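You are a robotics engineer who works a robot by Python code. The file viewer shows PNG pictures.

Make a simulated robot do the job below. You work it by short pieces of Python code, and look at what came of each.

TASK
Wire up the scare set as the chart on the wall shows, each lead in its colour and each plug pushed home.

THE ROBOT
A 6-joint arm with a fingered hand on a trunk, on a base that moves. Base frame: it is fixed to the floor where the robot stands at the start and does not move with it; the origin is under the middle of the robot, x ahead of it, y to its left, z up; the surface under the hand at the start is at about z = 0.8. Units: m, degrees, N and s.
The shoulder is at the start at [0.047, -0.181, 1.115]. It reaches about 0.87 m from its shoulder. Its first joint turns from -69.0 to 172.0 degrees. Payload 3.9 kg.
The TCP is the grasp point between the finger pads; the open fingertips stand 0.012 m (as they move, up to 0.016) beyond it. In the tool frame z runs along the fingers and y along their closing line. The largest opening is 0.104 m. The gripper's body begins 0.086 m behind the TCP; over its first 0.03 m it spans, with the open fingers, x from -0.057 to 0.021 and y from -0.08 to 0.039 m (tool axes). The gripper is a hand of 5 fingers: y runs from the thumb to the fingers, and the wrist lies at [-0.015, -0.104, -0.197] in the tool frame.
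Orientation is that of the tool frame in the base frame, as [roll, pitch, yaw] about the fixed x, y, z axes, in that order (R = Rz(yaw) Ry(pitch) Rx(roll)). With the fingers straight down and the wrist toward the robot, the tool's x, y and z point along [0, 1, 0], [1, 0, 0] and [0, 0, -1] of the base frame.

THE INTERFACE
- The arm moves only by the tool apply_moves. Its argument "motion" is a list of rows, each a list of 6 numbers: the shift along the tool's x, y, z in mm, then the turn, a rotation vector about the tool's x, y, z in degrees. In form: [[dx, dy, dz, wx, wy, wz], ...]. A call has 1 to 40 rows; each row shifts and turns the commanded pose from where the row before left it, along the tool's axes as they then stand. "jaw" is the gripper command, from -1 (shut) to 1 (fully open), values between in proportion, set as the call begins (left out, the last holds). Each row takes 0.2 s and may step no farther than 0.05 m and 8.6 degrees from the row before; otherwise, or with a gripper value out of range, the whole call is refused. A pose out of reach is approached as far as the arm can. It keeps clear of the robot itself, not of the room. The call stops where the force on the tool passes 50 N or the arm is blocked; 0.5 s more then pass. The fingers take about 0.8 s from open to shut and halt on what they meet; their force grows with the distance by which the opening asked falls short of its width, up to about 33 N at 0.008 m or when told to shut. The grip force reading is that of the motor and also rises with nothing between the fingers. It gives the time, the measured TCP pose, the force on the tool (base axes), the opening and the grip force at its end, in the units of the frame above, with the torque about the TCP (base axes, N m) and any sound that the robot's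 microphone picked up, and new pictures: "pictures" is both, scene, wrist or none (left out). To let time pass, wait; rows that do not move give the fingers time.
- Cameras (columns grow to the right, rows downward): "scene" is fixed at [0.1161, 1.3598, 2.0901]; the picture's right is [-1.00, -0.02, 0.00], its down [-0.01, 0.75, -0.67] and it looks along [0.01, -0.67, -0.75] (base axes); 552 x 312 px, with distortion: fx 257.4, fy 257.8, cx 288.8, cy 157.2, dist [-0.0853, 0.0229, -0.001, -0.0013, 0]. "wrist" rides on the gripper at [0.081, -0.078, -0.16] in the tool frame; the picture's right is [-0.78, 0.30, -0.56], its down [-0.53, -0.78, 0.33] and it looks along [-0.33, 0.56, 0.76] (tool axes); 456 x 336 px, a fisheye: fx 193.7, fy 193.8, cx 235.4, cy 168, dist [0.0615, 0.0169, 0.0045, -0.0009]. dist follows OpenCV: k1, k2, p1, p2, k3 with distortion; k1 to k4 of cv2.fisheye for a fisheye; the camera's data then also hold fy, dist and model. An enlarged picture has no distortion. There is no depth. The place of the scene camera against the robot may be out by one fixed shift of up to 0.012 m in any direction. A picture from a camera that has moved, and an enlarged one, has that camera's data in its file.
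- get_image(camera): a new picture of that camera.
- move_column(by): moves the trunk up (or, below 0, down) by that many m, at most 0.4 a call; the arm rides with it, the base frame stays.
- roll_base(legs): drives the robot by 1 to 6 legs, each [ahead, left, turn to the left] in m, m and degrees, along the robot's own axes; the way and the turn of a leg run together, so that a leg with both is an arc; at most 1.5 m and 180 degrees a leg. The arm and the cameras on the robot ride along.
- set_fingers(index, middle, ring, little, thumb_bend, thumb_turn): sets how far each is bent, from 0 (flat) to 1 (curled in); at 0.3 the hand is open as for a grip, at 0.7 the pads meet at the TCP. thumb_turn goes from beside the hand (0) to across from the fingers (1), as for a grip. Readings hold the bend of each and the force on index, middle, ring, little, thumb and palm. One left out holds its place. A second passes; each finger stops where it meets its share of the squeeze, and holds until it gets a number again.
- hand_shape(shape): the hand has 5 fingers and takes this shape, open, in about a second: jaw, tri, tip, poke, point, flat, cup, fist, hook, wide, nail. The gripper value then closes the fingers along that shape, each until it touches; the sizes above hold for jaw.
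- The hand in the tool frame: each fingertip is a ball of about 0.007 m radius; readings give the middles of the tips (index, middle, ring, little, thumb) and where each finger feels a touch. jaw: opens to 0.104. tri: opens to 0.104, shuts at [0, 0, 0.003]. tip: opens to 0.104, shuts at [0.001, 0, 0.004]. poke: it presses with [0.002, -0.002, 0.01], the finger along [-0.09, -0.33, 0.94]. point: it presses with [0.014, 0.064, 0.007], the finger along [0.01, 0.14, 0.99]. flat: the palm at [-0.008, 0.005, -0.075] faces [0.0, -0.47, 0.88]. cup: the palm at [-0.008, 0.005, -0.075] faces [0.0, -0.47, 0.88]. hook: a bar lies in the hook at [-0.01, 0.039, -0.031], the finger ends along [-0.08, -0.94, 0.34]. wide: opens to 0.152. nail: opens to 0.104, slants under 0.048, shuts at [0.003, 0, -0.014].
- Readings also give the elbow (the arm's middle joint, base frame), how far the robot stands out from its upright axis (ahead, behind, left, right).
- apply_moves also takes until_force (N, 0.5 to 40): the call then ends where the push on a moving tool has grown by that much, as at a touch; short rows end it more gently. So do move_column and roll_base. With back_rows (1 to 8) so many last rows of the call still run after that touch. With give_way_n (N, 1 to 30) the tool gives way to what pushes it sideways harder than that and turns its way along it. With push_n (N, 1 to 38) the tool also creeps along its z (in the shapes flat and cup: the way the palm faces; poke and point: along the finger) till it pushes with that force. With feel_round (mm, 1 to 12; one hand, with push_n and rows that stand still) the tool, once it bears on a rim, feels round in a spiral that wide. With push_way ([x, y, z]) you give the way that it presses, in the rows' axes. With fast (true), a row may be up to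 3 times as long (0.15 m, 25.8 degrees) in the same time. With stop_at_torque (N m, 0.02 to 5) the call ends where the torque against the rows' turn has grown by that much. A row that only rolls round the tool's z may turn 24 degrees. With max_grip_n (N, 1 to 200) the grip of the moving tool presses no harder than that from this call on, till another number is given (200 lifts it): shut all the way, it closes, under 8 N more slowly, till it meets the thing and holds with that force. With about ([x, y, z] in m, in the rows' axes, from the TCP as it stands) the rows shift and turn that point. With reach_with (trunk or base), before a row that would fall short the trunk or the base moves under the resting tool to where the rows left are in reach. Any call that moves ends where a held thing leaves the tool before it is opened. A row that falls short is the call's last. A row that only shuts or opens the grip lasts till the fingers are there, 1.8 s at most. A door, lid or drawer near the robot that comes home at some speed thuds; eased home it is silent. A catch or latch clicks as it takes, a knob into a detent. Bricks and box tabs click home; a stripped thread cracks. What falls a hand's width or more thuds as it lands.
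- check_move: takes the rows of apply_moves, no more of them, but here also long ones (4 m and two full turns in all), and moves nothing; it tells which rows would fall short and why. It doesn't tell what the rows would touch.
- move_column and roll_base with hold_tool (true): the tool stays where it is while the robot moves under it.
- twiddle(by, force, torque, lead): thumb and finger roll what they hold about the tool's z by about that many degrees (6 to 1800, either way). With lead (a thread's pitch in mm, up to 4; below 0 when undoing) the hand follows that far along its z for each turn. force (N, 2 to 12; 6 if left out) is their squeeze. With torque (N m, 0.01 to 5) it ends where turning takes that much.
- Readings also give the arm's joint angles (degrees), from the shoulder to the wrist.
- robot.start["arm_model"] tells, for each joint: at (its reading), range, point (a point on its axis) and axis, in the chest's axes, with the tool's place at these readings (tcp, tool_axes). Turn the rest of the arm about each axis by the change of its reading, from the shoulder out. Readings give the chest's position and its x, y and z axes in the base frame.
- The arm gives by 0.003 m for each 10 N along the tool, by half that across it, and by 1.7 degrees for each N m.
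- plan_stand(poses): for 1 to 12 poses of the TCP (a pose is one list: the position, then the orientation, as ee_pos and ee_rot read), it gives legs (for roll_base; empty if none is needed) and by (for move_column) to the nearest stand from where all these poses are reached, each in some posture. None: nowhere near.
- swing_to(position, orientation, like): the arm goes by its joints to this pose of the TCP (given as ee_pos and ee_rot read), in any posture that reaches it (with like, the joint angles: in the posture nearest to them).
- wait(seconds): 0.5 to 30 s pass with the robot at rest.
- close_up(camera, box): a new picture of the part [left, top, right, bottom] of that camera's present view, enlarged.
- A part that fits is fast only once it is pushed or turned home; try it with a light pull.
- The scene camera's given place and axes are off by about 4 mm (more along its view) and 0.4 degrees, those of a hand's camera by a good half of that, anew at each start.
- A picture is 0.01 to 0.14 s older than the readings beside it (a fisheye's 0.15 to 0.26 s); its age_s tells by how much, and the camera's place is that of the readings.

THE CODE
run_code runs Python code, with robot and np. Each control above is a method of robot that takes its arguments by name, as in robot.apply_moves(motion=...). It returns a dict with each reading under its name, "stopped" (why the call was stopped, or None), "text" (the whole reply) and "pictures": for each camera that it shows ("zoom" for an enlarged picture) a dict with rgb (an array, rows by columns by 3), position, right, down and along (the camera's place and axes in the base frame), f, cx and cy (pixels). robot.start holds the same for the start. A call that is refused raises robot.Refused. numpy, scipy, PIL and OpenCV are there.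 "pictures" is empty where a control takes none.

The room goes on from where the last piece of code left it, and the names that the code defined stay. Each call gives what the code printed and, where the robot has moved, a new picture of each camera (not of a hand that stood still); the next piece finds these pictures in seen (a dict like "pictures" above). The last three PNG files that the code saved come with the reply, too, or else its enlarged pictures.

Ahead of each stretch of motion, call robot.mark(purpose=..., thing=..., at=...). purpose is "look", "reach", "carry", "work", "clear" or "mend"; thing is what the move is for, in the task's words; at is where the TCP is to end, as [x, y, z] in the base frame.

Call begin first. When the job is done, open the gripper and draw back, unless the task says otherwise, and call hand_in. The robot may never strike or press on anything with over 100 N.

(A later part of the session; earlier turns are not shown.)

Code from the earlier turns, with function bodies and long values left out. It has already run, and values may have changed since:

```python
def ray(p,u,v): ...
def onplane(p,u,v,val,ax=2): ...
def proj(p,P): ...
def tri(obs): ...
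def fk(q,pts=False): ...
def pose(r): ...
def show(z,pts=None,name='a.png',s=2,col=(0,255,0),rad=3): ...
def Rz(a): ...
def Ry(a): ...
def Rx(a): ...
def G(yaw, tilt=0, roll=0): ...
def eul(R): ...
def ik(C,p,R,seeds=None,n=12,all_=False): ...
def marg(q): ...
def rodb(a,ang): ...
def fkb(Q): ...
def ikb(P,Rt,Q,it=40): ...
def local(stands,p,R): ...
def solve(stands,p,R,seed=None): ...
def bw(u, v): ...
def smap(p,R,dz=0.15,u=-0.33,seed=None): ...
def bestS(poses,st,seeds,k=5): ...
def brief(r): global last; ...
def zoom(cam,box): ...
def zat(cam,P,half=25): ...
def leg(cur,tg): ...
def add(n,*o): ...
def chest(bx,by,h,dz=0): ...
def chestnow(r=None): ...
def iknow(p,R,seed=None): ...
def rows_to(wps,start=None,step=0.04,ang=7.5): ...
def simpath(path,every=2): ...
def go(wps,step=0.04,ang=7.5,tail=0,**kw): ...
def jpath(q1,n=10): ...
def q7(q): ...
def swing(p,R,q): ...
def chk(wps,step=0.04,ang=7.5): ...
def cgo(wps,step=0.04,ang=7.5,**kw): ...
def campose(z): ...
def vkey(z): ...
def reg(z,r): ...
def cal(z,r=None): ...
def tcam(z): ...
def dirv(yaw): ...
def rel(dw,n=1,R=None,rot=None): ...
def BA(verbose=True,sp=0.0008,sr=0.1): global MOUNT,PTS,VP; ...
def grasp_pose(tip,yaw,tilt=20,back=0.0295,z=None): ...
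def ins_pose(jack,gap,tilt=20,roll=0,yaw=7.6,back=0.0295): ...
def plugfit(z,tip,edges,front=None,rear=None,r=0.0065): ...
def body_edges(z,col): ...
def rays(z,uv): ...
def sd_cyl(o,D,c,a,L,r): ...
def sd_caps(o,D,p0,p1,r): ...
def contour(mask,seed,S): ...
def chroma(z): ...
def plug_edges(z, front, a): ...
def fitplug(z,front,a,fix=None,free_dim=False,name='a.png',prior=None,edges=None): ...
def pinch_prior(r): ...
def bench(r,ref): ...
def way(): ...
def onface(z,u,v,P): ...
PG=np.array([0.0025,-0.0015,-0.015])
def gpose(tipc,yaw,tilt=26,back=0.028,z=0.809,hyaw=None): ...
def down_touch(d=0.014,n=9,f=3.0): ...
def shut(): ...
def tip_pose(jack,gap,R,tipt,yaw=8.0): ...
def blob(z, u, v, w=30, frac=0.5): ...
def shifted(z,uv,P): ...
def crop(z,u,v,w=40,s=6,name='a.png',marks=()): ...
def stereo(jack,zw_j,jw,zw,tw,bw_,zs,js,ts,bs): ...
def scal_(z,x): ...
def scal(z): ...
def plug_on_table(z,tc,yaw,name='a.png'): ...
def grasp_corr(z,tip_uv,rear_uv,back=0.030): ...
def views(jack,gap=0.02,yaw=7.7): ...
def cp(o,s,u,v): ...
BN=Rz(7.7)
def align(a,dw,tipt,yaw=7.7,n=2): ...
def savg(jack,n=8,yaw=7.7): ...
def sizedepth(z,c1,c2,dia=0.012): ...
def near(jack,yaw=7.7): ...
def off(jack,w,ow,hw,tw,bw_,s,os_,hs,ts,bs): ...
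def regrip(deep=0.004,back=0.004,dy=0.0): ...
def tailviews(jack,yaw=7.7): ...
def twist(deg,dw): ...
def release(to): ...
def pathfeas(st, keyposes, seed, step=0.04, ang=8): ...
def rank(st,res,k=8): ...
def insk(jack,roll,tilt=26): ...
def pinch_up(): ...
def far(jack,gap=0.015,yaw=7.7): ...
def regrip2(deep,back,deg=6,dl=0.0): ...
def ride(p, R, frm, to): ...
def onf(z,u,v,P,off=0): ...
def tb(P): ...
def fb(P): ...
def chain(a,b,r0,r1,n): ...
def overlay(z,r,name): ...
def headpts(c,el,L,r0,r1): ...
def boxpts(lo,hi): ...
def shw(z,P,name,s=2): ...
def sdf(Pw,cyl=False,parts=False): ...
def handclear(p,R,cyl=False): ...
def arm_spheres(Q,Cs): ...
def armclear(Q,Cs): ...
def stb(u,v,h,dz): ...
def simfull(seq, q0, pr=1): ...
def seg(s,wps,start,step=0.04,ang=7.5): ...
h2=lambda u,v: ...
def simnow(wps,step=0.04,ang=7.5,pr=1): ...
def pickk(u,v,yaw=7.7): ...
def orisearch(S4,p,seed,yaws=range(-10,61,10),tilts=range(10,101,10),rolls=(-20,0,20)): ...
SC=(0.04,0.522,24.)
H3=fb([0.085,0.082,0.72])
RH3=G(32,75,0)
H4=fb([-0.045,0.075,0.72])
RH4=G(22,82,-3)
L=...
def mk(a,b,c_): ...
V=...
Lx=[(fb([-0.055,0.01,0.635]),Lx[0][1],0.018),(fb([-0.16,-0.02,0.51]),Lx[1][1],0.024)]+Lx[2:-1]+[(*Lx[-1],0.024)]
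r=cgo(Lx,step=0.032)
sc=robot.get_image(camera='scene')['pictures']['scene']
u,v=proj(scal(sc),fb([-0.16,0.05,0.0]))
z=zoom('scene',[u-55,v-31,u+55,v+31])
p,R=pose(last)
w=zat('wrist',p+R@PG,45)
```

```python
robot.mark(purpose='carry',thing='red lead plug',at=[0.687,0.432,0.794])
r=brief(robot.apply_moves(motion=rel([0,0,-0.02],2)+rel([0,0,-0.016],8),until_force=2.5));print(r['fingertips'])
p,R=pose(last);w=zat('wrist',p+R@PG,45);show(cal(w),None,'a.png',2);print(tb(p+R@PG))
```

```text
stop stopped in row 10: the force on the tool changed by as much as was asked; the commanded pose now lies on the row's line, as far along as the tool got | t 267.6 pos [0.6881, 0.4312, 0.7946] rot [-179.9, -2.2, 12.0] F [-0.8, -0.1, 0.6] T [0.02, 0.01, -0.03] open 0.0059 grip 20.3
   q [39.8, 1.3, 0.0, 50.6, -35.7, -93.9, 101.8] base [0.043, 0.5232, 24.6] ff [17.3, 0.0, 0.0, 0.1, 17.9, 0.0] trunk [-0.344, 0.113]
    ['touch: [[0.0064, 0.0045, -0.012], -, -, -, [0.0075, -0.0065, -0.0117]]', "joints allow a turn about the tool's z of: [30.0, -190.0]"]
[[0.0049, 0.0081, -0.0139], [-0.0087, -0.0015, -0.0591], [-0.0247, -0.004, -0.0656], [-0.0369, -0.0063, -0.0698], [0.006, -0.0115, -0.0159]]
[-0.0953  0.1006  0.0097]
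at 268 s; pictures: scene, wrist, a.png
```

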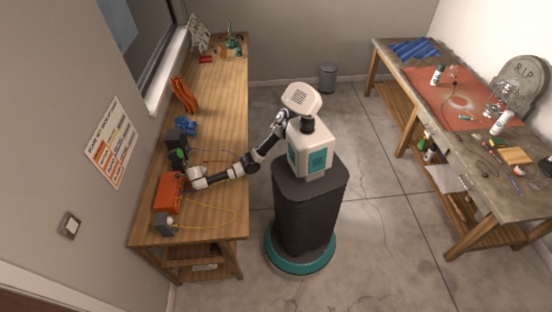

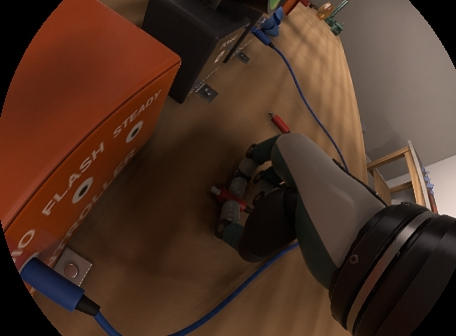

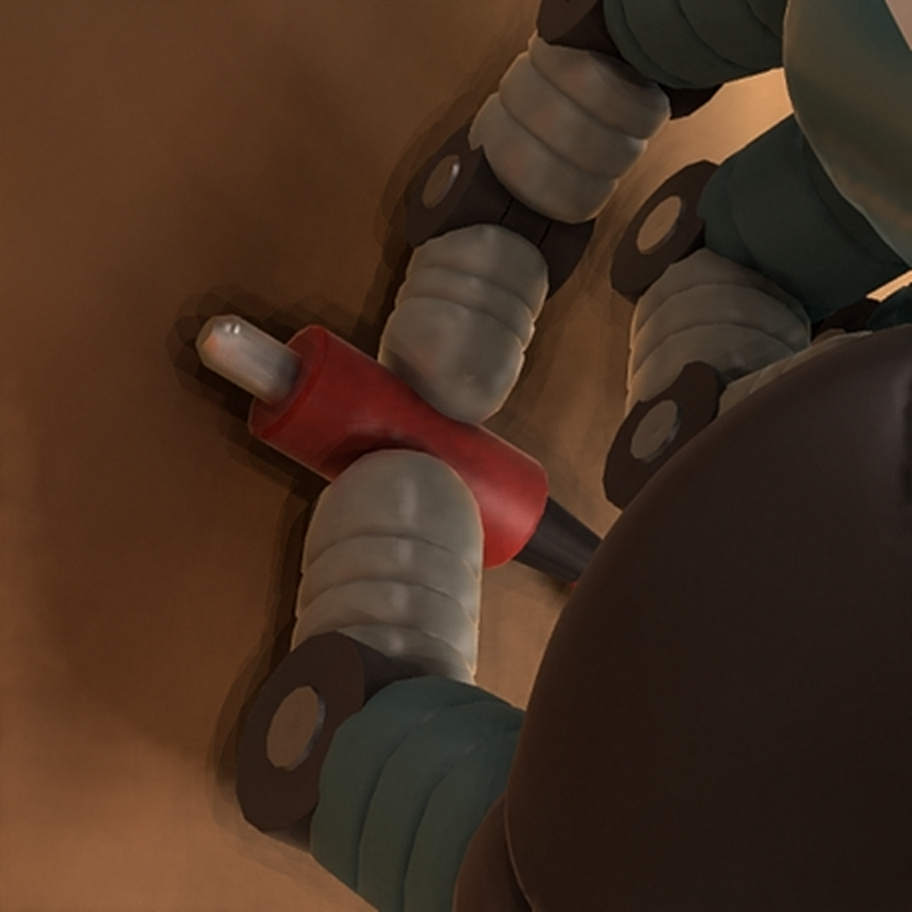

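```python
p,R=pose(last);ft=np.array(last['fingertips']);c=p+R@[0.0052,-0.0012,-0.012]
Rn=G(12,26,0);c1=np.array([c[0],c[1],0.812])-0.0015*dirv(12);pn=c1-Rn@PG
robot.mark(purpose='reach',thing='red lead plug',at=pn.tolist())
brief(robot.apply_moves(motion=[[0]*6],jaw=-0.55))
Rh=G(12,14,0)
r=cgo([(c1-Rh@PG+[0,0,0.001],Rh),(pn,Rn)],ang=6.5,tail=1)
p,R=pose(last);w=zat('wrist',p+R@PG,45);W=cal(w);show(W,None,'a.png',2);print(tb(p+R@PG))
```

```text
stop None | t 269.0 pos [0.6865, 0.4318, 0.7938] rot [-179.9, -2.2, 12.1] F [0.3, 0.0, 0.1] T [-0.02, 0.02, -0.03] open 0.0244 grip 0.1
   q [39.5, 1.2, 0.0, 50.9, -35.7, -94.0, 101.7] base [0.043, 0.5232, 24.6] ff [0.0, 0.0, 0.0, 0.0, 0.2, 0.0] trunk [-0.344, 0.113]
    ['mean force: [0.27, 0.08, 0.36]', "joints allow a turn about the tool's z of: [30.0, -190.0]"]
stop None | t 271.3 pos [0.6946, 0.4315, 0.7973] rot [-179.9, -25.9, 12.0] F [0.1, 0.4, 0.2] T [0.0, 0.01, -0.04] open 0.0243 grip 0.0
   q [25.4, 0.3, 0.0, 68.7, -42.3, -79.4, 114.6] base [0.043, 0.5232, 24.6] ff [0.0, 0.1, 0.0, 0.1, 0.1, 0.0] trunk [-0.344, 0.113]
    ["joints allow a turn about the tool's z of: [70.0, -260.0]"]
   err mm [-1.  -1.  -0.1] deg [0.07 0.12 0.04]
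[-0.095   0.0996  0.0119]
at 271 s; pictures: scene, wrist, a.png
```

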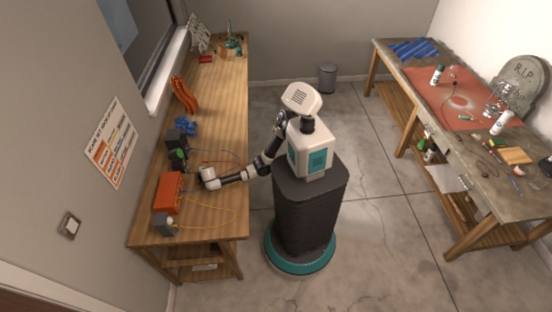

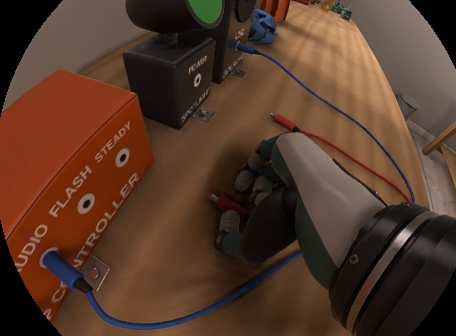

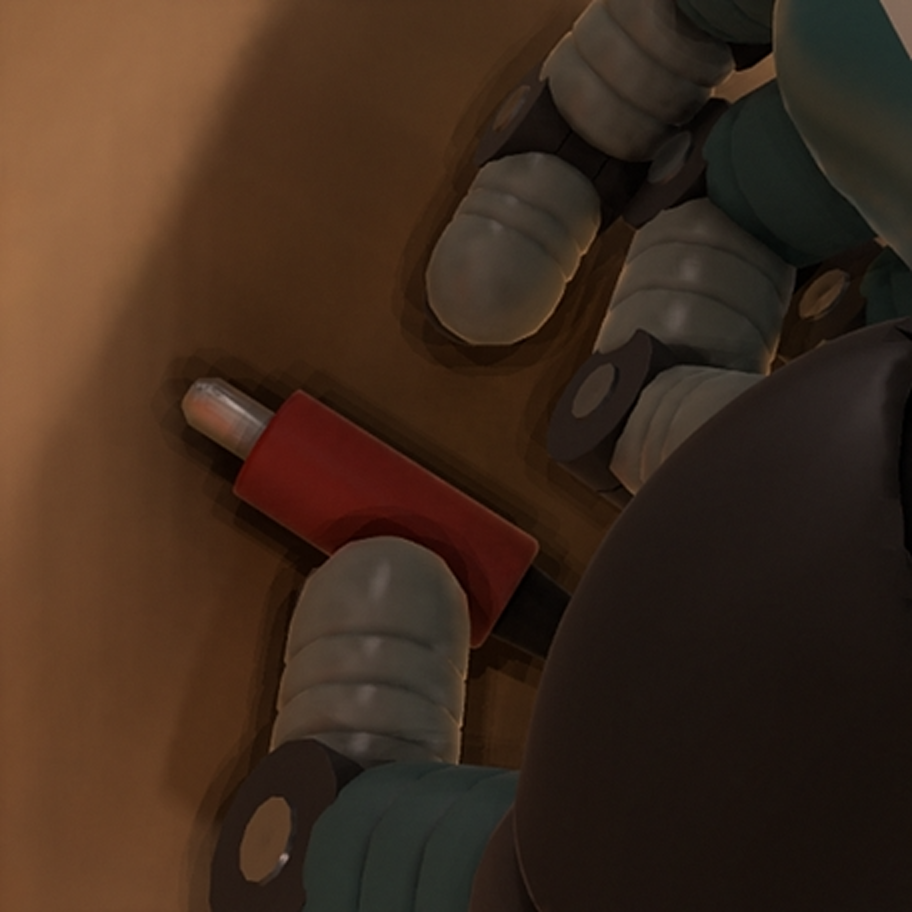

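```python
t=onplane(W,*h2(187,392),0.8065);f=onplane(W,*h2(267,441),0.8065);b=onplane(W,*h2(510,597),0.8065)
yaw=np.degrees(np.arctan2(*(t-b)[[1,0]]));print(tb(t),tb(f),tb(b),yaw,np.linalg.norm(t-f),np.linalg.norm(f-b))
d=f-0.0165*dirv(yaw)-(p+R@PG);d[2]=0;print(BN.T@d*1000)
```

```text
[-0.0698  0.1024  0.0065] [-0.0791  0.1037  0.0065] [-0.1066  0.1081  0.0065] -1.1222743565007327 0.009332958323696973 0.027820840309580798
[-0.3606  6.6224  0.    ]
at 271 s; pictures: none, as the robot has not moved
```

```python
Rn=G(1.5,26,0);c1=p+R@PG+d*0.9;c1[2]=0.811
rows,_=rows_to([(c1-Rn@PG,Rn)],ang=5.5)
r=brief(robot.apply_moves(motion=rows))
r=down_touch(0.007,5,3)
p,R=pose(last);w=zat('wrist',p+R@PG,45);W=cal(w);show(W,None,'a.png',2);print(tb(p+R@PG),r['touch'])
```

```text
stop None | t 272.2 pos [0.6935, 0.438, 0.7974] rot [179.7, -26.2, 1.3] F [0.7, 0.6, -0.3] T [0.01, 0.0, 0.04] open 0.0243 grip 0.1
   q [30.1, -1.7, 0.0, 60.6, -46.1, -84.8, 125.7] base [0.043, 0.5232, 24.6] ff [0.0, 0.0, 0.0, 0.0, 0.0, 0.1] trunk [-0.344, 0.113]
    ["joints allow a turn about the tool's z of: [60.0, -280.0]"]
stop stopped in row 5: the force on the tool changed by as much as was asked; the commanded pose now lies on the row's line, as far along as the tool got | t 273.7 pos [0.6943, 0.438, 0.7949] rot [179.8, -26.2, 1.5] F [0.4, -0.3, 1.6] T [0.02, 0.03, 0.01] open 0.0238 grip 0.1
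   q [30.2, -1.6, 0.0, 60.1, -46.0, -84.4, 125.9] base [0.043, 0.5232, 24.6] ff [0.0, 0.0, 0.0, 0.0, 2.3, 0.0] trunk [-0.344, 0.113]
    ['touch: [-, -, -, -, [-0.0013, -0.0223, -0.0072]]', "joints allow a turn about the tool's z of: [60.0, -280.0]"]
[[0.0035, 0.0192, -0.0139], [-0.007, -0.0039, -0.0471], [-0.0249, -0.0072, -0.0555], [-0.0373, -0.0085, -0.0623], [0.0019, -0.02, -0.015]]
[-0.0942  0.1069  0.0095] [None, None, None, None, [-0.0013, -0.0223, -0.0072]]
at 274 s; pictures: scene, wrist, a.png
```

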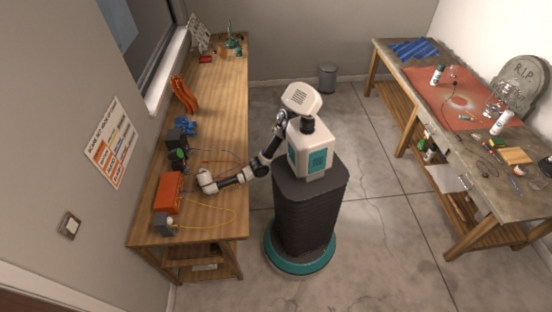

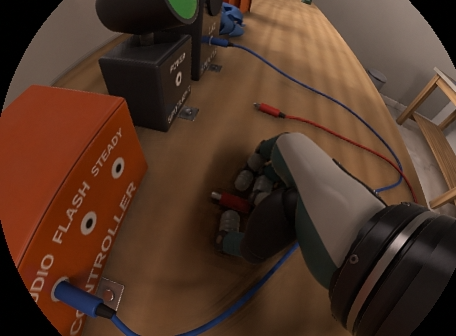

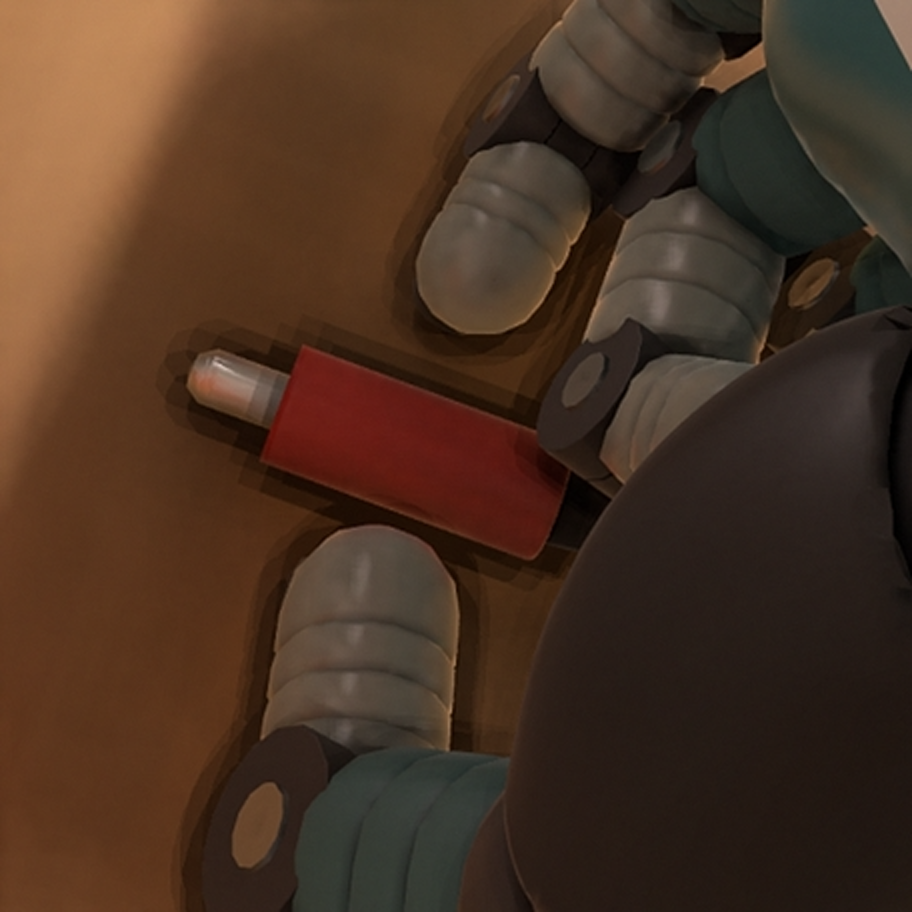

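```python
FL=np.array(PTS['FLASH']);TIPr=np.array([0.0265,-0.0025,-0.0023])
Ri=G(7.7,26,35);pi_=tip_pose(FL,0.014,Ri,TIPr,7.7)
p,R=pose(last)
wp=[(p+[0,0,0.016],R,0.006),(tip_pose(FL,0.035,G(6,26,22),TIPr,7.7)+BN@[0,-0.02,-0.003],G(6,26,22),0.02),(pi_,Ri,0.012)]
simnow(wp,pr=3);assert chk(wp)
pinch_up()
robot.mark(purpose='carry',thing='red plug to the FLASH jack',at=pi_.tolist())
p,R=pose(last);wp[0]=(p+[0,0,0.016],R,0.006)
r=go(wp,tail=2);print(r['fingertips'])
U1,U2,jw,js=far(FL)
```

```text
0 [-0.09   0.105  0.   ] [ 31.  -1.  60. -45. -85. 125.] e0.000 sv0.107 arm 83 (85, 'ctl')
3 [-0.082  0.117  0.017] [ 32.  -1.  65. -40. -86. 122.] e0.000 sv0.114 arm 100 (77, 'ctl')
6 [-0.058  0.153  0.034] [ 35.   1.  69. -21. -87. 119.] e0.000 sv0.121 arm 118 (54, 'ctl')
9 [-0.037  0.176  0.038] [ 37.   5.  68.  -6. -85. 120.] e0.000 sv0.117 arm 130 (33, 'ctl')
stop None | t 276.0 pos [0.6936, 0.4382, 0.7943] rot [179.6, -26.3, 1.5] F [-1.2, 0.3, 4.0] T [0.01, 0.04, -0.02] open 0.0067 grip 5.6
   q [30.2, -1.7, 0.0, 59.8, -46.2, -84.2, 126.2] base [0.043, 0.5232, 24.6] ff [7.1, 0.1, 0.0, 0.0, 7.3, 0.0] trunk [-0.344, 0.113]
    ['mean force: [-0.72, 0.57, 3.85]', 'touch: [[0.0032, 0.0041, -0.0124], -, -, -, [0.0033, -0.0084, -0.0125]]', "joints allow a turn about the tool's z of: [60.0, -280.0]"]
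[[0.0034, 0.0082, -0.014], [-0.0084, -0.0032, -0.0554], [-0.0253, -0.0082, -0.0633], [-0.0355, -0.0064, -0.0681], [0.0034, -0.0132, -0.0159]]
stop None | t 276.7 pos [0.6937, 0.4381, 0.7945] rot [179.5, -26.4, 1.5] F [-0.9, 0.9, 4.1] T [0.01, 0.03, -0.01] open 0.0046 grip 19.5
   q [30.2, -1.7, 0.0, 59.8, -46.2, -84.2, 126.2] base [0.043, 0.5232, 24.6] ff [21.1, 0.0, 0.0, 0.1, 20.8, 0.0] trunk [-0.344, 0.113]
    ['mean force: [-0.46, 0.8, 4.36]', 'touch: [[0.0041, 0.0028, -0.0105], -, -, -, [0.0054, -0.0093, -0.0127]]', "joints allow a turn about the tool's z of: [60.0, -280.0]"]
[[0.0046, 0.0071, -0.0134], [-0.008, -0.0022, -0.0582], [-0.0253, -0.0046, -0.0637], [-0.0371, -0.0064, -0.0698], [0.0031, -0.0126, -0.0147]]
stop None | t 279.4 pos [0.7376, 0.5161, 0.8361] rot [-142.0, -20.5, -7.9] F [-0.2, 0.3, -0.2] T [-0.01, 0.01, -0.02] open 0.003 grip 9.4
   q [36.9, 4.3, 0.0, 68.8, -6.0, -85.3, 119.9] base [0.043, 0.5232, 24.6] ff [11.3, 0.1, 0.0, 0.0, 10.7, 0.1] trunk [-0.344, 0.113]
    ['mean force: [0.07, 0.15, -0.12]', 'touch: [[0.0024, 0.0025, -0.0123], -, -, -, [0.0024, -0.0085, -0.0121]]', "joints allow a turn about the tool's z of: [70.0, -190.0]"]
   err mm [-0.1  0.7 -2. ] deg [0.15 0.53 0.06]
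[[0.0039, 0.0074, -0.0125], [-0.0081, -0.0032, -0.0586], [-0.025, -0.0034, -0.0661], [-0.0367, -0.005, -0.0712], [0.0031, -0.0126, -0.0147]]
a.png origin 85 137 scale 4
b.png origin 229 102 scale 6
[113.3754 183.3337] [249.3078 162.2207]
at 279 s; pictures: scene, wrist, a.png, b.png
```

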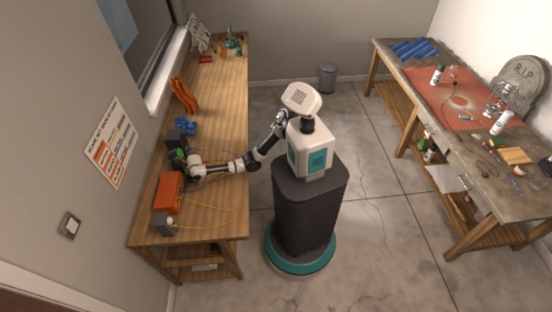

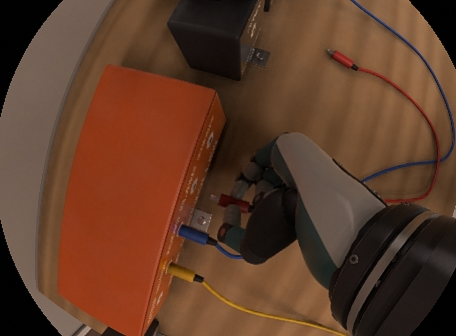

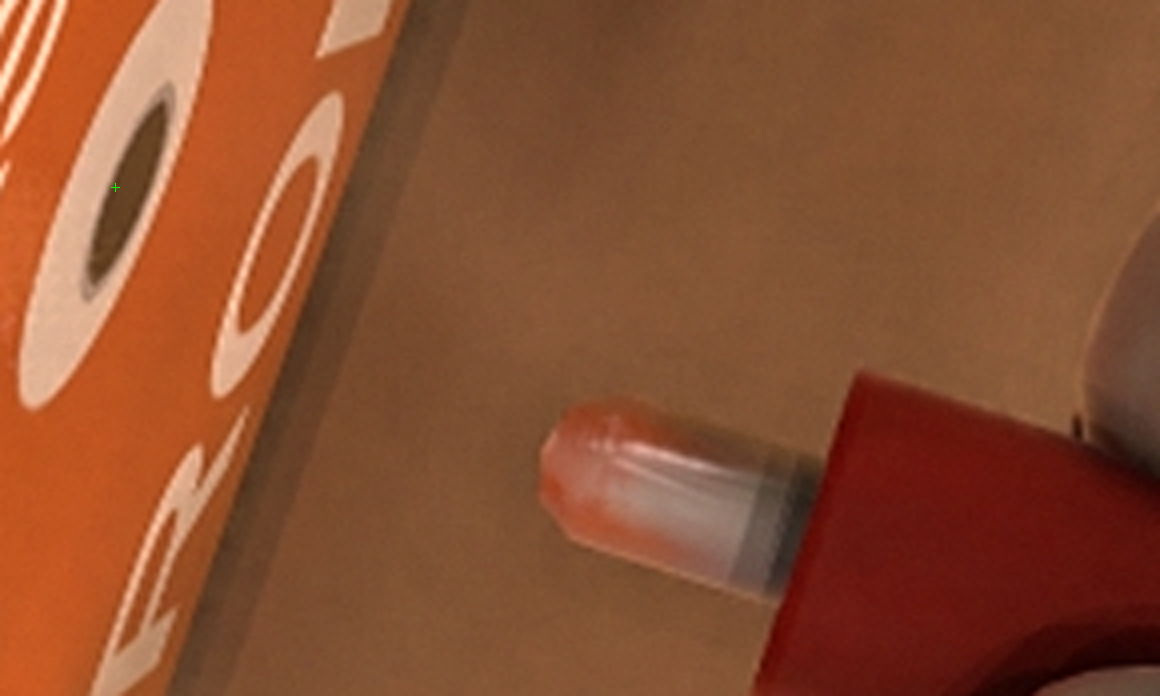

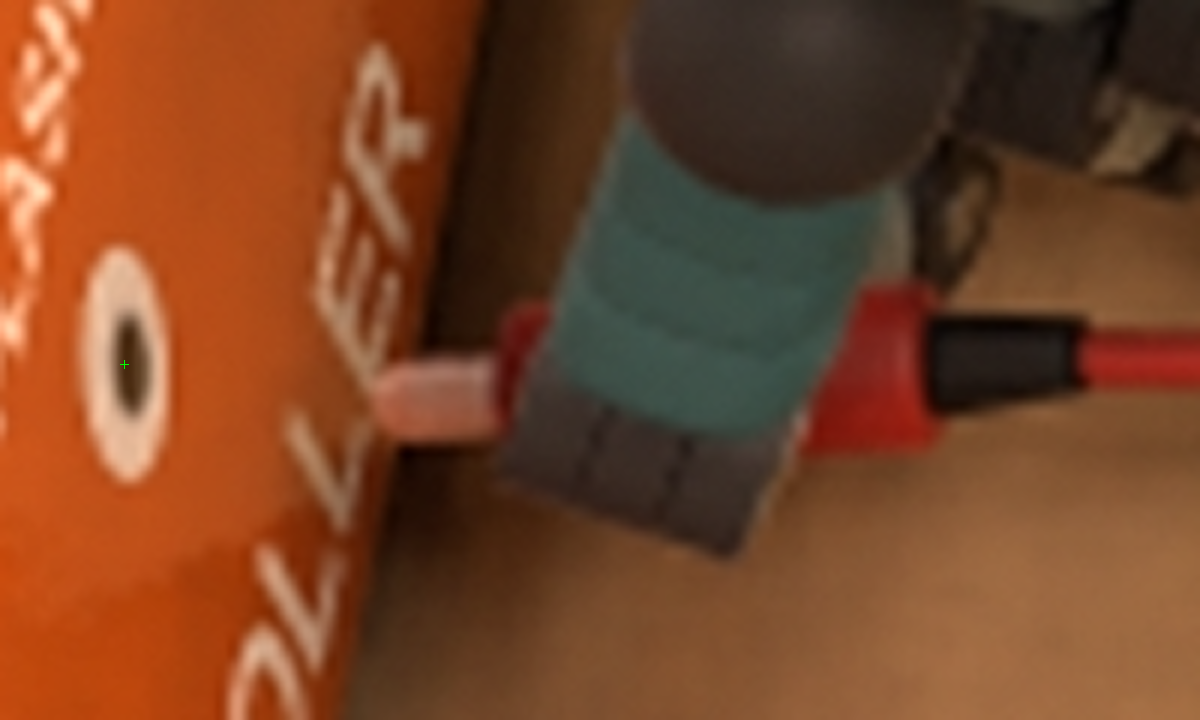

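```python
oa,ob=(85,137),(229,102)
Jk,T,a=stereo(FL,U1,jw,U1,cp(oa,4,541,462),cp(oa,4,800,530),scal(U2),js,cp(ob,6,372,402),cp(ob,6,1085,354))
Jk,T,a=stereo(FL,U1,cp(oa,4,129,191),U1,cp(oa,4,541,462),cp(oa,4,800,530),scal(U2),cp(ob,6,130,365),cp(ob,6,372,402),cp(ob,6,1085,354))
p,R=pose(last);w=zat('wrist',p+R@PG+0.01*dirv(7.7),45);W=cal(w);show(W,None,'a.png',2)
```

```text
jack-tip (bench, mm) [16.91 -4.16  1.32] res [0.0001, 0.0001] axis yaw,pitch 11.5 7.1
tip in tool [ 0.0242 -0.0054 -0.0029] axis in tool [ 0.9202 -0.1289  0.3696]
jack-tip (bench, mm) [16.52 -4.16  1.21] res [0.0001, 0.0001] axis yaw,pitch 11.5 7.1
tip in tool [ 0.0241 -0.0054 -0.0029] axis in tool [ 0.9202 -0.1289  0.3696]
at 279 s; pictures: a.png
```

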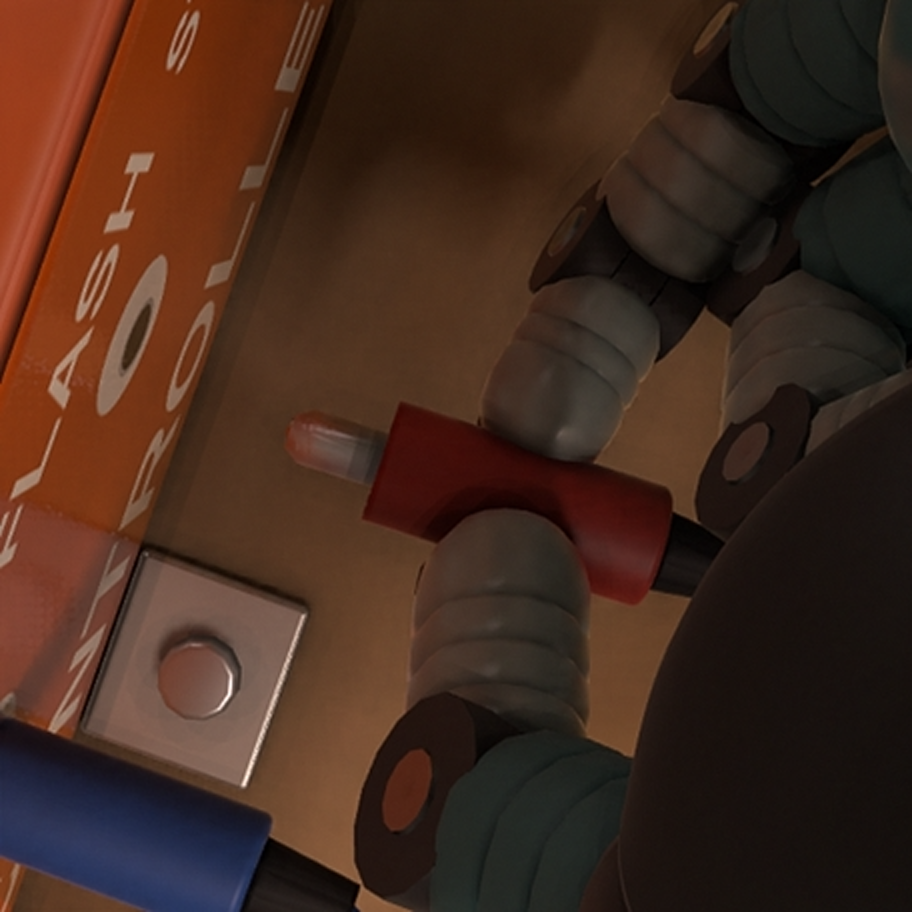

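```python
Jk,T,a=stereo(FL,U1,cp(oa,4,129,191),w,h2(286,432),h2(657,546),scal(U2),cp(ob,6,130,365),cp(ob,6,372,401),cp(ob,6,1085,354))
tipt=np.array([0.0241,-0.0054,-0.0029])
```

```text
jack-tip (bench, mm) [16.43 -3.94  1.39] res [0.0001, 0.0001] axis yaw,pitch 9.6 4.7
tip in tool [ 0.0242 -0.0051 -0.0029] axis in tool [ 0.9193 -0.078   0.3858]
at 279 s; pictures: none, as the robot has not moved
```

```python
robot.mark(purpose='carry',thing='red plug to the FLASH jack',at=(pose(last)[0]+BN@[0.0134,-0.004,0.0014]).tolist())
r=align(a,BN@[0.0132,-0.0039,0.0014],[0.0242,-0.0052,-0.0029]);print(r['fingertips'])
V1,V2=near(FL)
```

```text
stop None | t 280.3 pos [0.7499, 0.5145, 0.838] rot [-143.5, -16.2, -9.1] F [1.1, 0.4, -0.5] T [0.0, -0.02, 0.02] open 0.003 grip 9.1
   q [42.9, 5.0, 0.0, 60.2, -5.0, -87.3, 120.6] base [0.043, 0.5232, 24.6] ff [11.2, 0.0, 0.0, 0.0, 10.8, 0.0] trunk [-0.344, 0.113]
    ['touch: [[0.0028, 0.003, -0.0119], -, -, -, [0.0028, -0.009, -0.0118]]', "joints allow a turn about the tool's z of: [40.0, -180.0]"]
[[0.0039, 0.0074, -0.0125], [-0.0081, -0.0032, -0.0586], [-0.025, -0.0034, -0.0661], [-0.0367, -0.005, -0.0712], [0.0031, -0.0126, -0.0147]]
a.png origin 91 166 scale 5
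b.png origin 224 117 scale 8
at 280 s; pictures: scene, wrist, a.png, b.png
```

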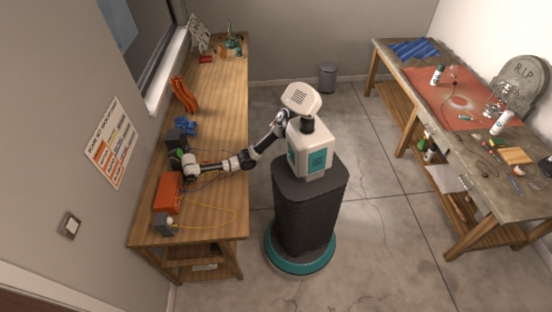

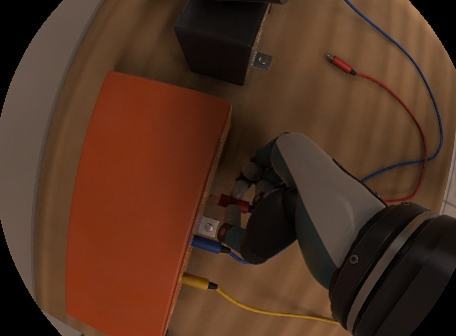

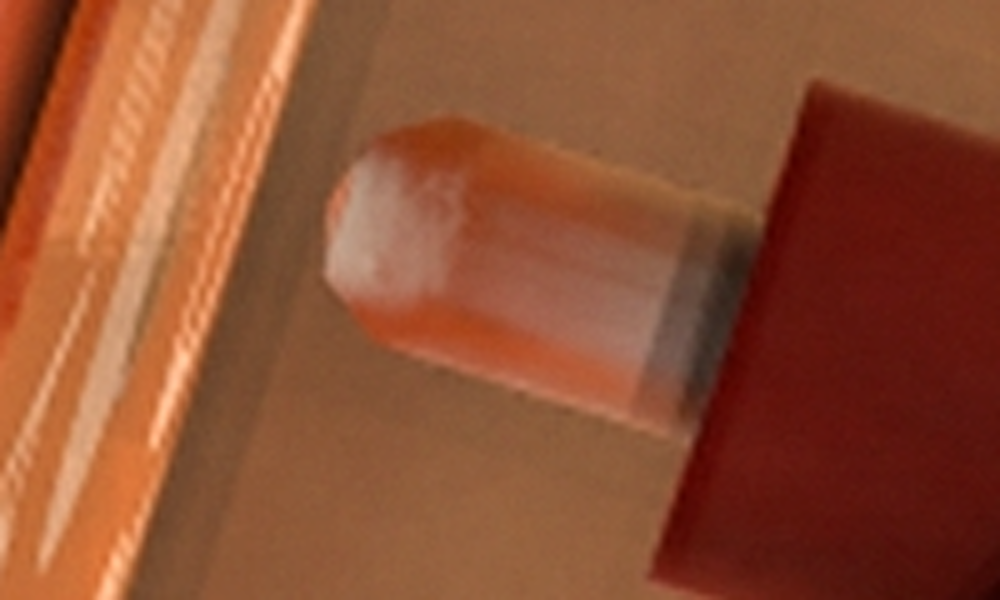

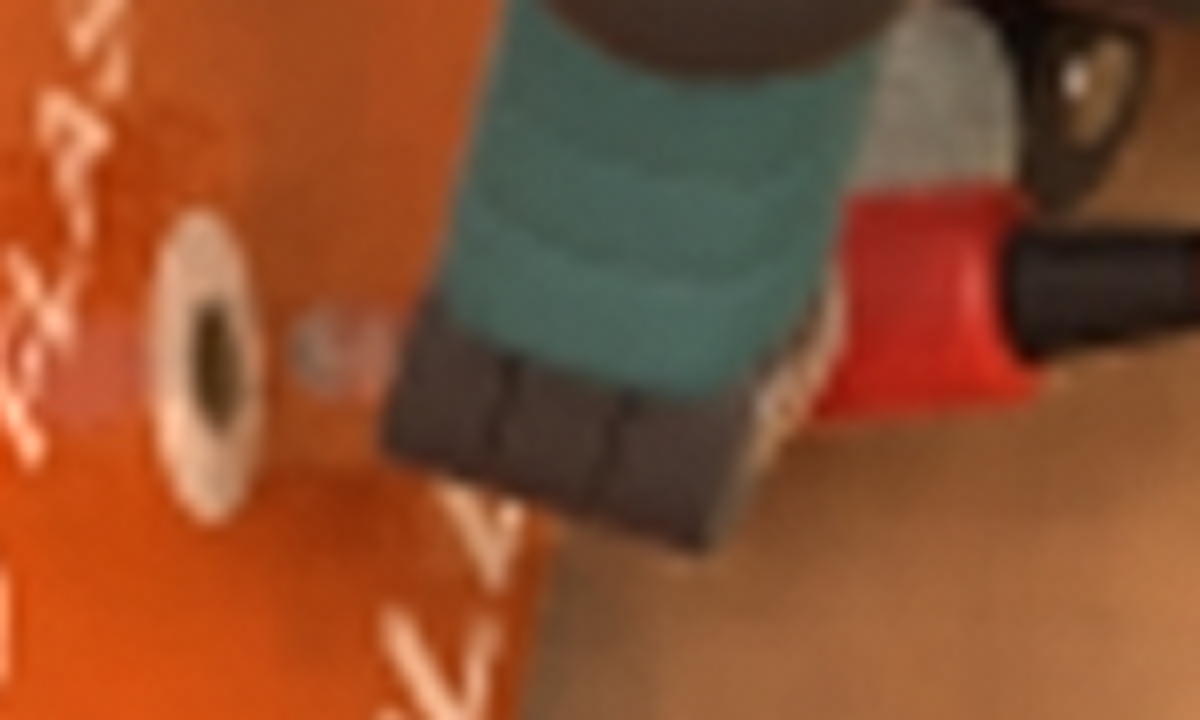

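```python
u,v=proj(cal(V1),FL);crop(V1,u+90,v+10,170,3,'a.png',[(u,v)]);print(u,v)
u,v=proj(scal(V2),FL);crop(V2,u+20,v,40,14,'b.png')
```

```text
a.png origin 46 114 scale 3
126.90614585644929 206.89633152784828
b.png origin 229 138 scale 14
at 280 s; pictures: a.png, b.png
```

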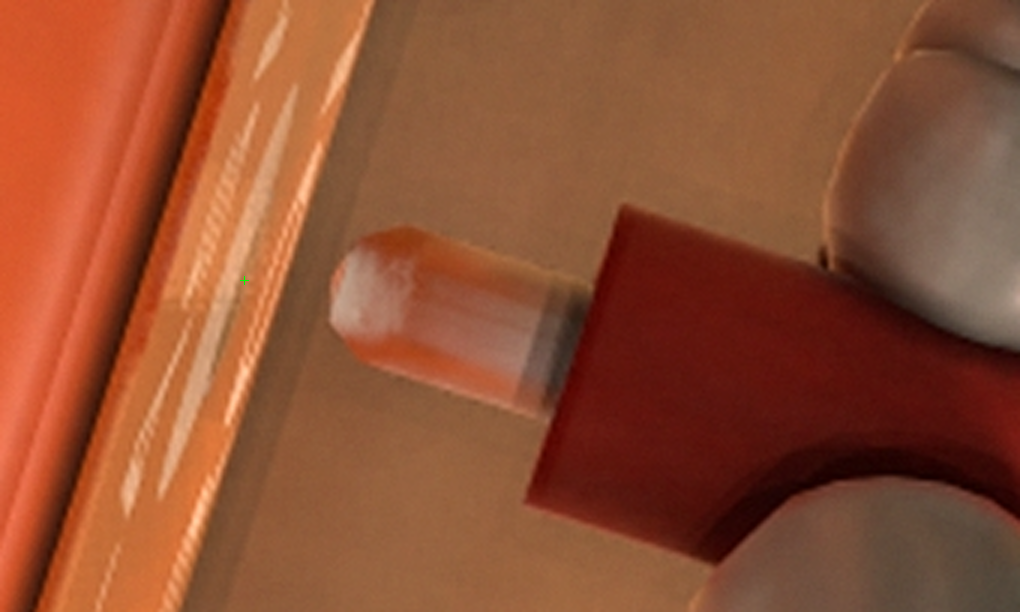

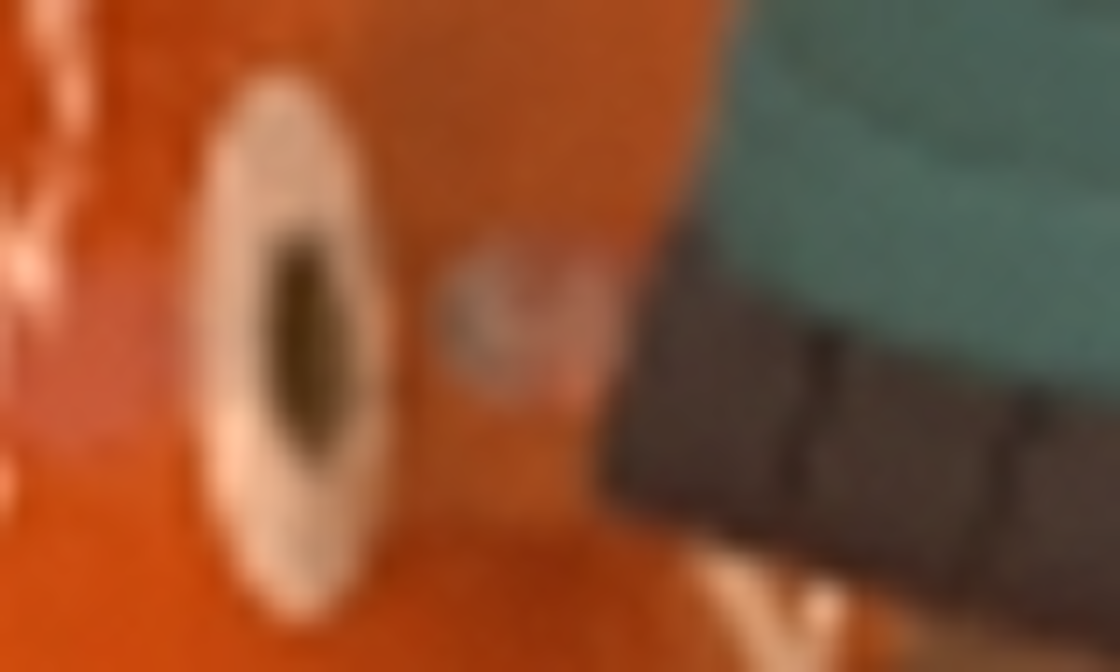

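```python
oa,ob=(46,114),(229,138)
for hw,hs in(((228.5,292),(292,349)),((238,295),(308,349))):
    Jk,T,a=stereo(FL,V1,cp(oa,3,*hw),V1,cp(oa,3,337,276),cp(oa,3,574,353),scal(V2),cp(ob,14,*hs),cp(ob,14,437,326),cp((224,117),8,1010,298))
```

```text
jack-tip (bench, mm) [3.57 1.48 1.42] res [0.0001, 0.0001] axis yaw,pitch 7.0 0.0
tip in tool [ 0.0243 -0.0047 -0.0026] axis in tool [ 0.9225 -0.0634  0.3808]
jack-tip (bench, mm) [3.17 1.48 1.34] res [0.0001, 0.0001] axis yaw,pitch 7.0 0.0
tip in tool [ 0.0244 -0.0048 -0.0027] axis in tool [ 0.9225 -0.0634  0.3808]
at 280 s; pictures: none, as the robot has not moved
```

```python
r=brief(robot.apply_moves(motion=rel(BN@[0.0008,0.0014,0.0012],1)+[[0]*6]));print(r['fingertips'])
V1,V2=near(FL)
u,v=proj(cal(V1),FL);crop(V1,u+90,v+10,170,3,'a.png',[(u,v)])
u,v=proj(scal(V2),FL);crop(V2,u+20,v,40,14,'b.png')
```

```text
stop None | t 280.9 pos [0.7501, 0.5152, 0.8399] rot [-143.4, -16.3, -9.1] F [-0.3, -0.4, -1.2] T [-0.04, -0.02, 0.01] open 0.003 grip 8.5
   q [43.1, 4.9, 0.0, 60.0, -5.1, -87.3, 120.6] base [0.043, 0.5232, 24.6] ff [11.2, 0.0, 0.0, 0.0, 10.8, 0.1] trunk [-0.344, 0.113]
    ['touch: [[0.0024, 0.0031, -0.0123], -, -, -, [0.0021, -0.0094, -0.0122]]', "joints allow a turn about the tool's z of: [40.0, -180.0]"]
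[[0.0039, 0.0074, -0.0125], [-0.0081, -0.0032, -0.0586], [-0.025, -0.0034, -0.0661], [-0.0367, -0.005, -0.0712], [0.0031, -0.0126, -0.0147]]
a.png origin 102 166 scale 5
b.png origin 224 117 scale 8
a.png origin 57 114 scale 3
b.png origin 229 138 scale 14
at 281 s; pictures: scene, wrist, a.png, b.png
```

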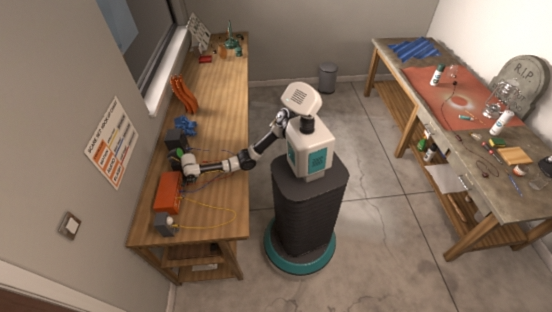

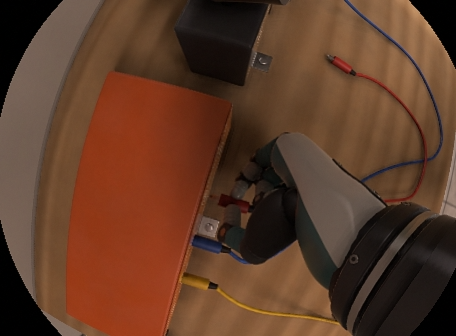

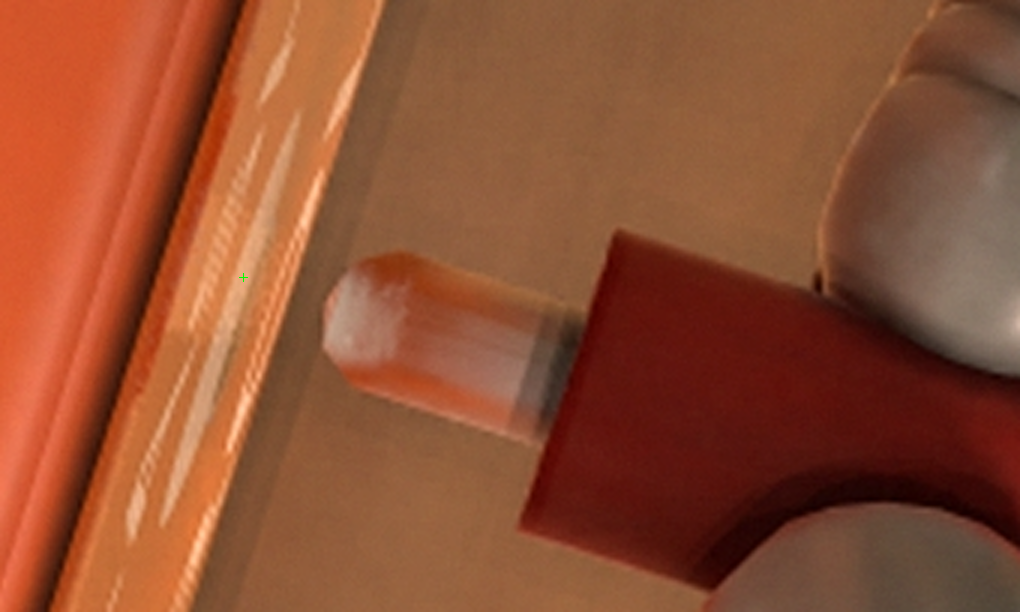

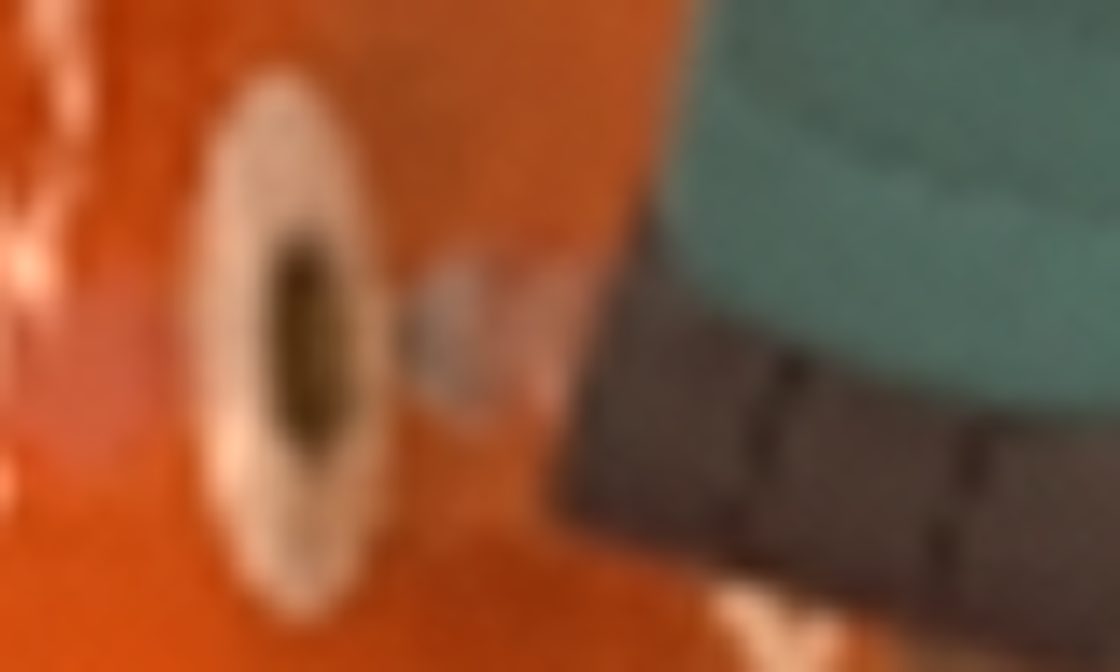

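```python
oa,ob=(57,114),(229,138)
for hw,hs in(((231,319),(292,349)),((240,322),(308,349))):
    Jk,T,a=stereo(FL,V1,cp(oa,3,*hw),V1,cp(oa,3,330,302),cp(oa,3,568,379),scal(V2),cp(ob,14,*hs),cp(ob,14,398,344),cp((224,117),8,988,308))
```

```text
jack-tip (bench, mm) [2.85 1.21 1.62] res [0.0005, 0.0005] axis yaw,pitch 7.1 0.1
tip in tool [ 0.0242 -0.0045 -0.0014] axis in tool [ 0.9227 -0.0651  0.3799]
jack-tip (bench, mm) [2.45 1.21 1.54] res [0.0005, 0.0005] axis yaw,pitch 7.1 0.1
tip in tool [ 0.0242 -0.0045 -0.0014] axis in tool [ 0.9227 -0.0651  0.3799]
at 281 s; pictures: none, as the robot has not moved
```

```python
print(V1.get('age_s'),V1['position'],V1['cx'],V1['cy'],V1['f'])
V1b,V2b=near(FL);print(V1b.get('age_s'),V1b['position'],V1b['cx'],V1b['cy'])
u,v=proj(cal(V1b),FL);crop(V1b,u+90,v+10,170,3,'a.png',[(u,v)])
u,v=proj(scal(V2b),FL);crop(V2b,u+20,v,40,14,'b.png')
p,R=pose(last);print(tb(cal(V1b)['position'])-tb(FL))
```

```text
0.19 [0.7725 0.4792 1.0291] 375.6 -16.5 1575.7
a.png origin 102 166 scale 5
b.png origin 224 117 scale 8
0.19 [0.7725 0.4792 1.0291] 375.6 -16.5
a.png origin 57 114 scale 3
b.png origin 229 138 scale 14
[-0.0089 -0.0353  0.1775]
at 281 s; pictures: a.png, b.png
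```

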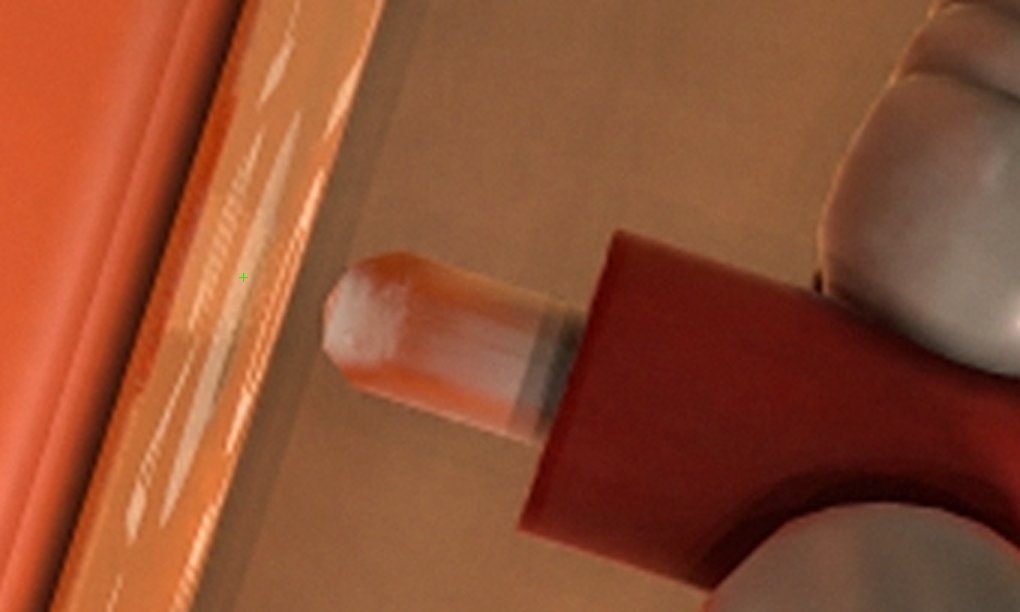

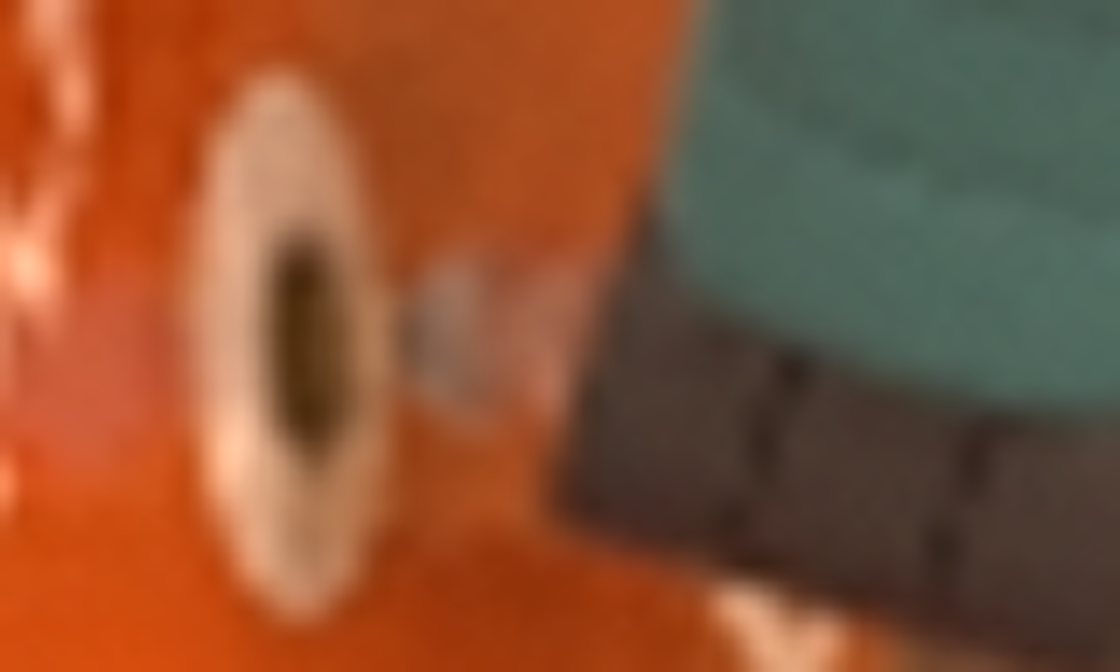

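```python
r=brief(robot.wait(seconds=0.5))
V1,V2=near(FL)
u,v=proj(cal(V1),FL);crop(V1,u+90,v+10,170,3,'a.png',[(u,v)])
u,v=proj(scal(V2),FL);crop(V2,u+20,v,40,14,'b.png')
```

```text
stop None | t 281.4 pos [0.75, 0.5153, 0.8399] rot [-143.4, -16.3, -9.1] F [0.2, 0.9, 0.5] T [-0.02, 0.02, -0.01] open 0.003 grip 9.3
   q [43.1, 4.9, 0.0, 60.0, -5.1, -87.3, 120.6] base [0.043, 0.5232, 24.6] ff [11.1, 0.1, 0.0, 0.0, 10.8, 0.1] trunk [-0.344, 0.113]
    ['mean force: [0.17, 0.01, 0.02]', 'touch: [[0.0034, 0.0027, -0.0126], -, -, -, [0.0033, -0.0085, -0.0124]]']
a.png origin 102 165 scale 5
b.png origin 224 117 scale 8
a.png origin 57 113 scale 3
b.png origin 229 138 scale 14
at 281 s; pictures: scene, wrist, a.png, b.png
```

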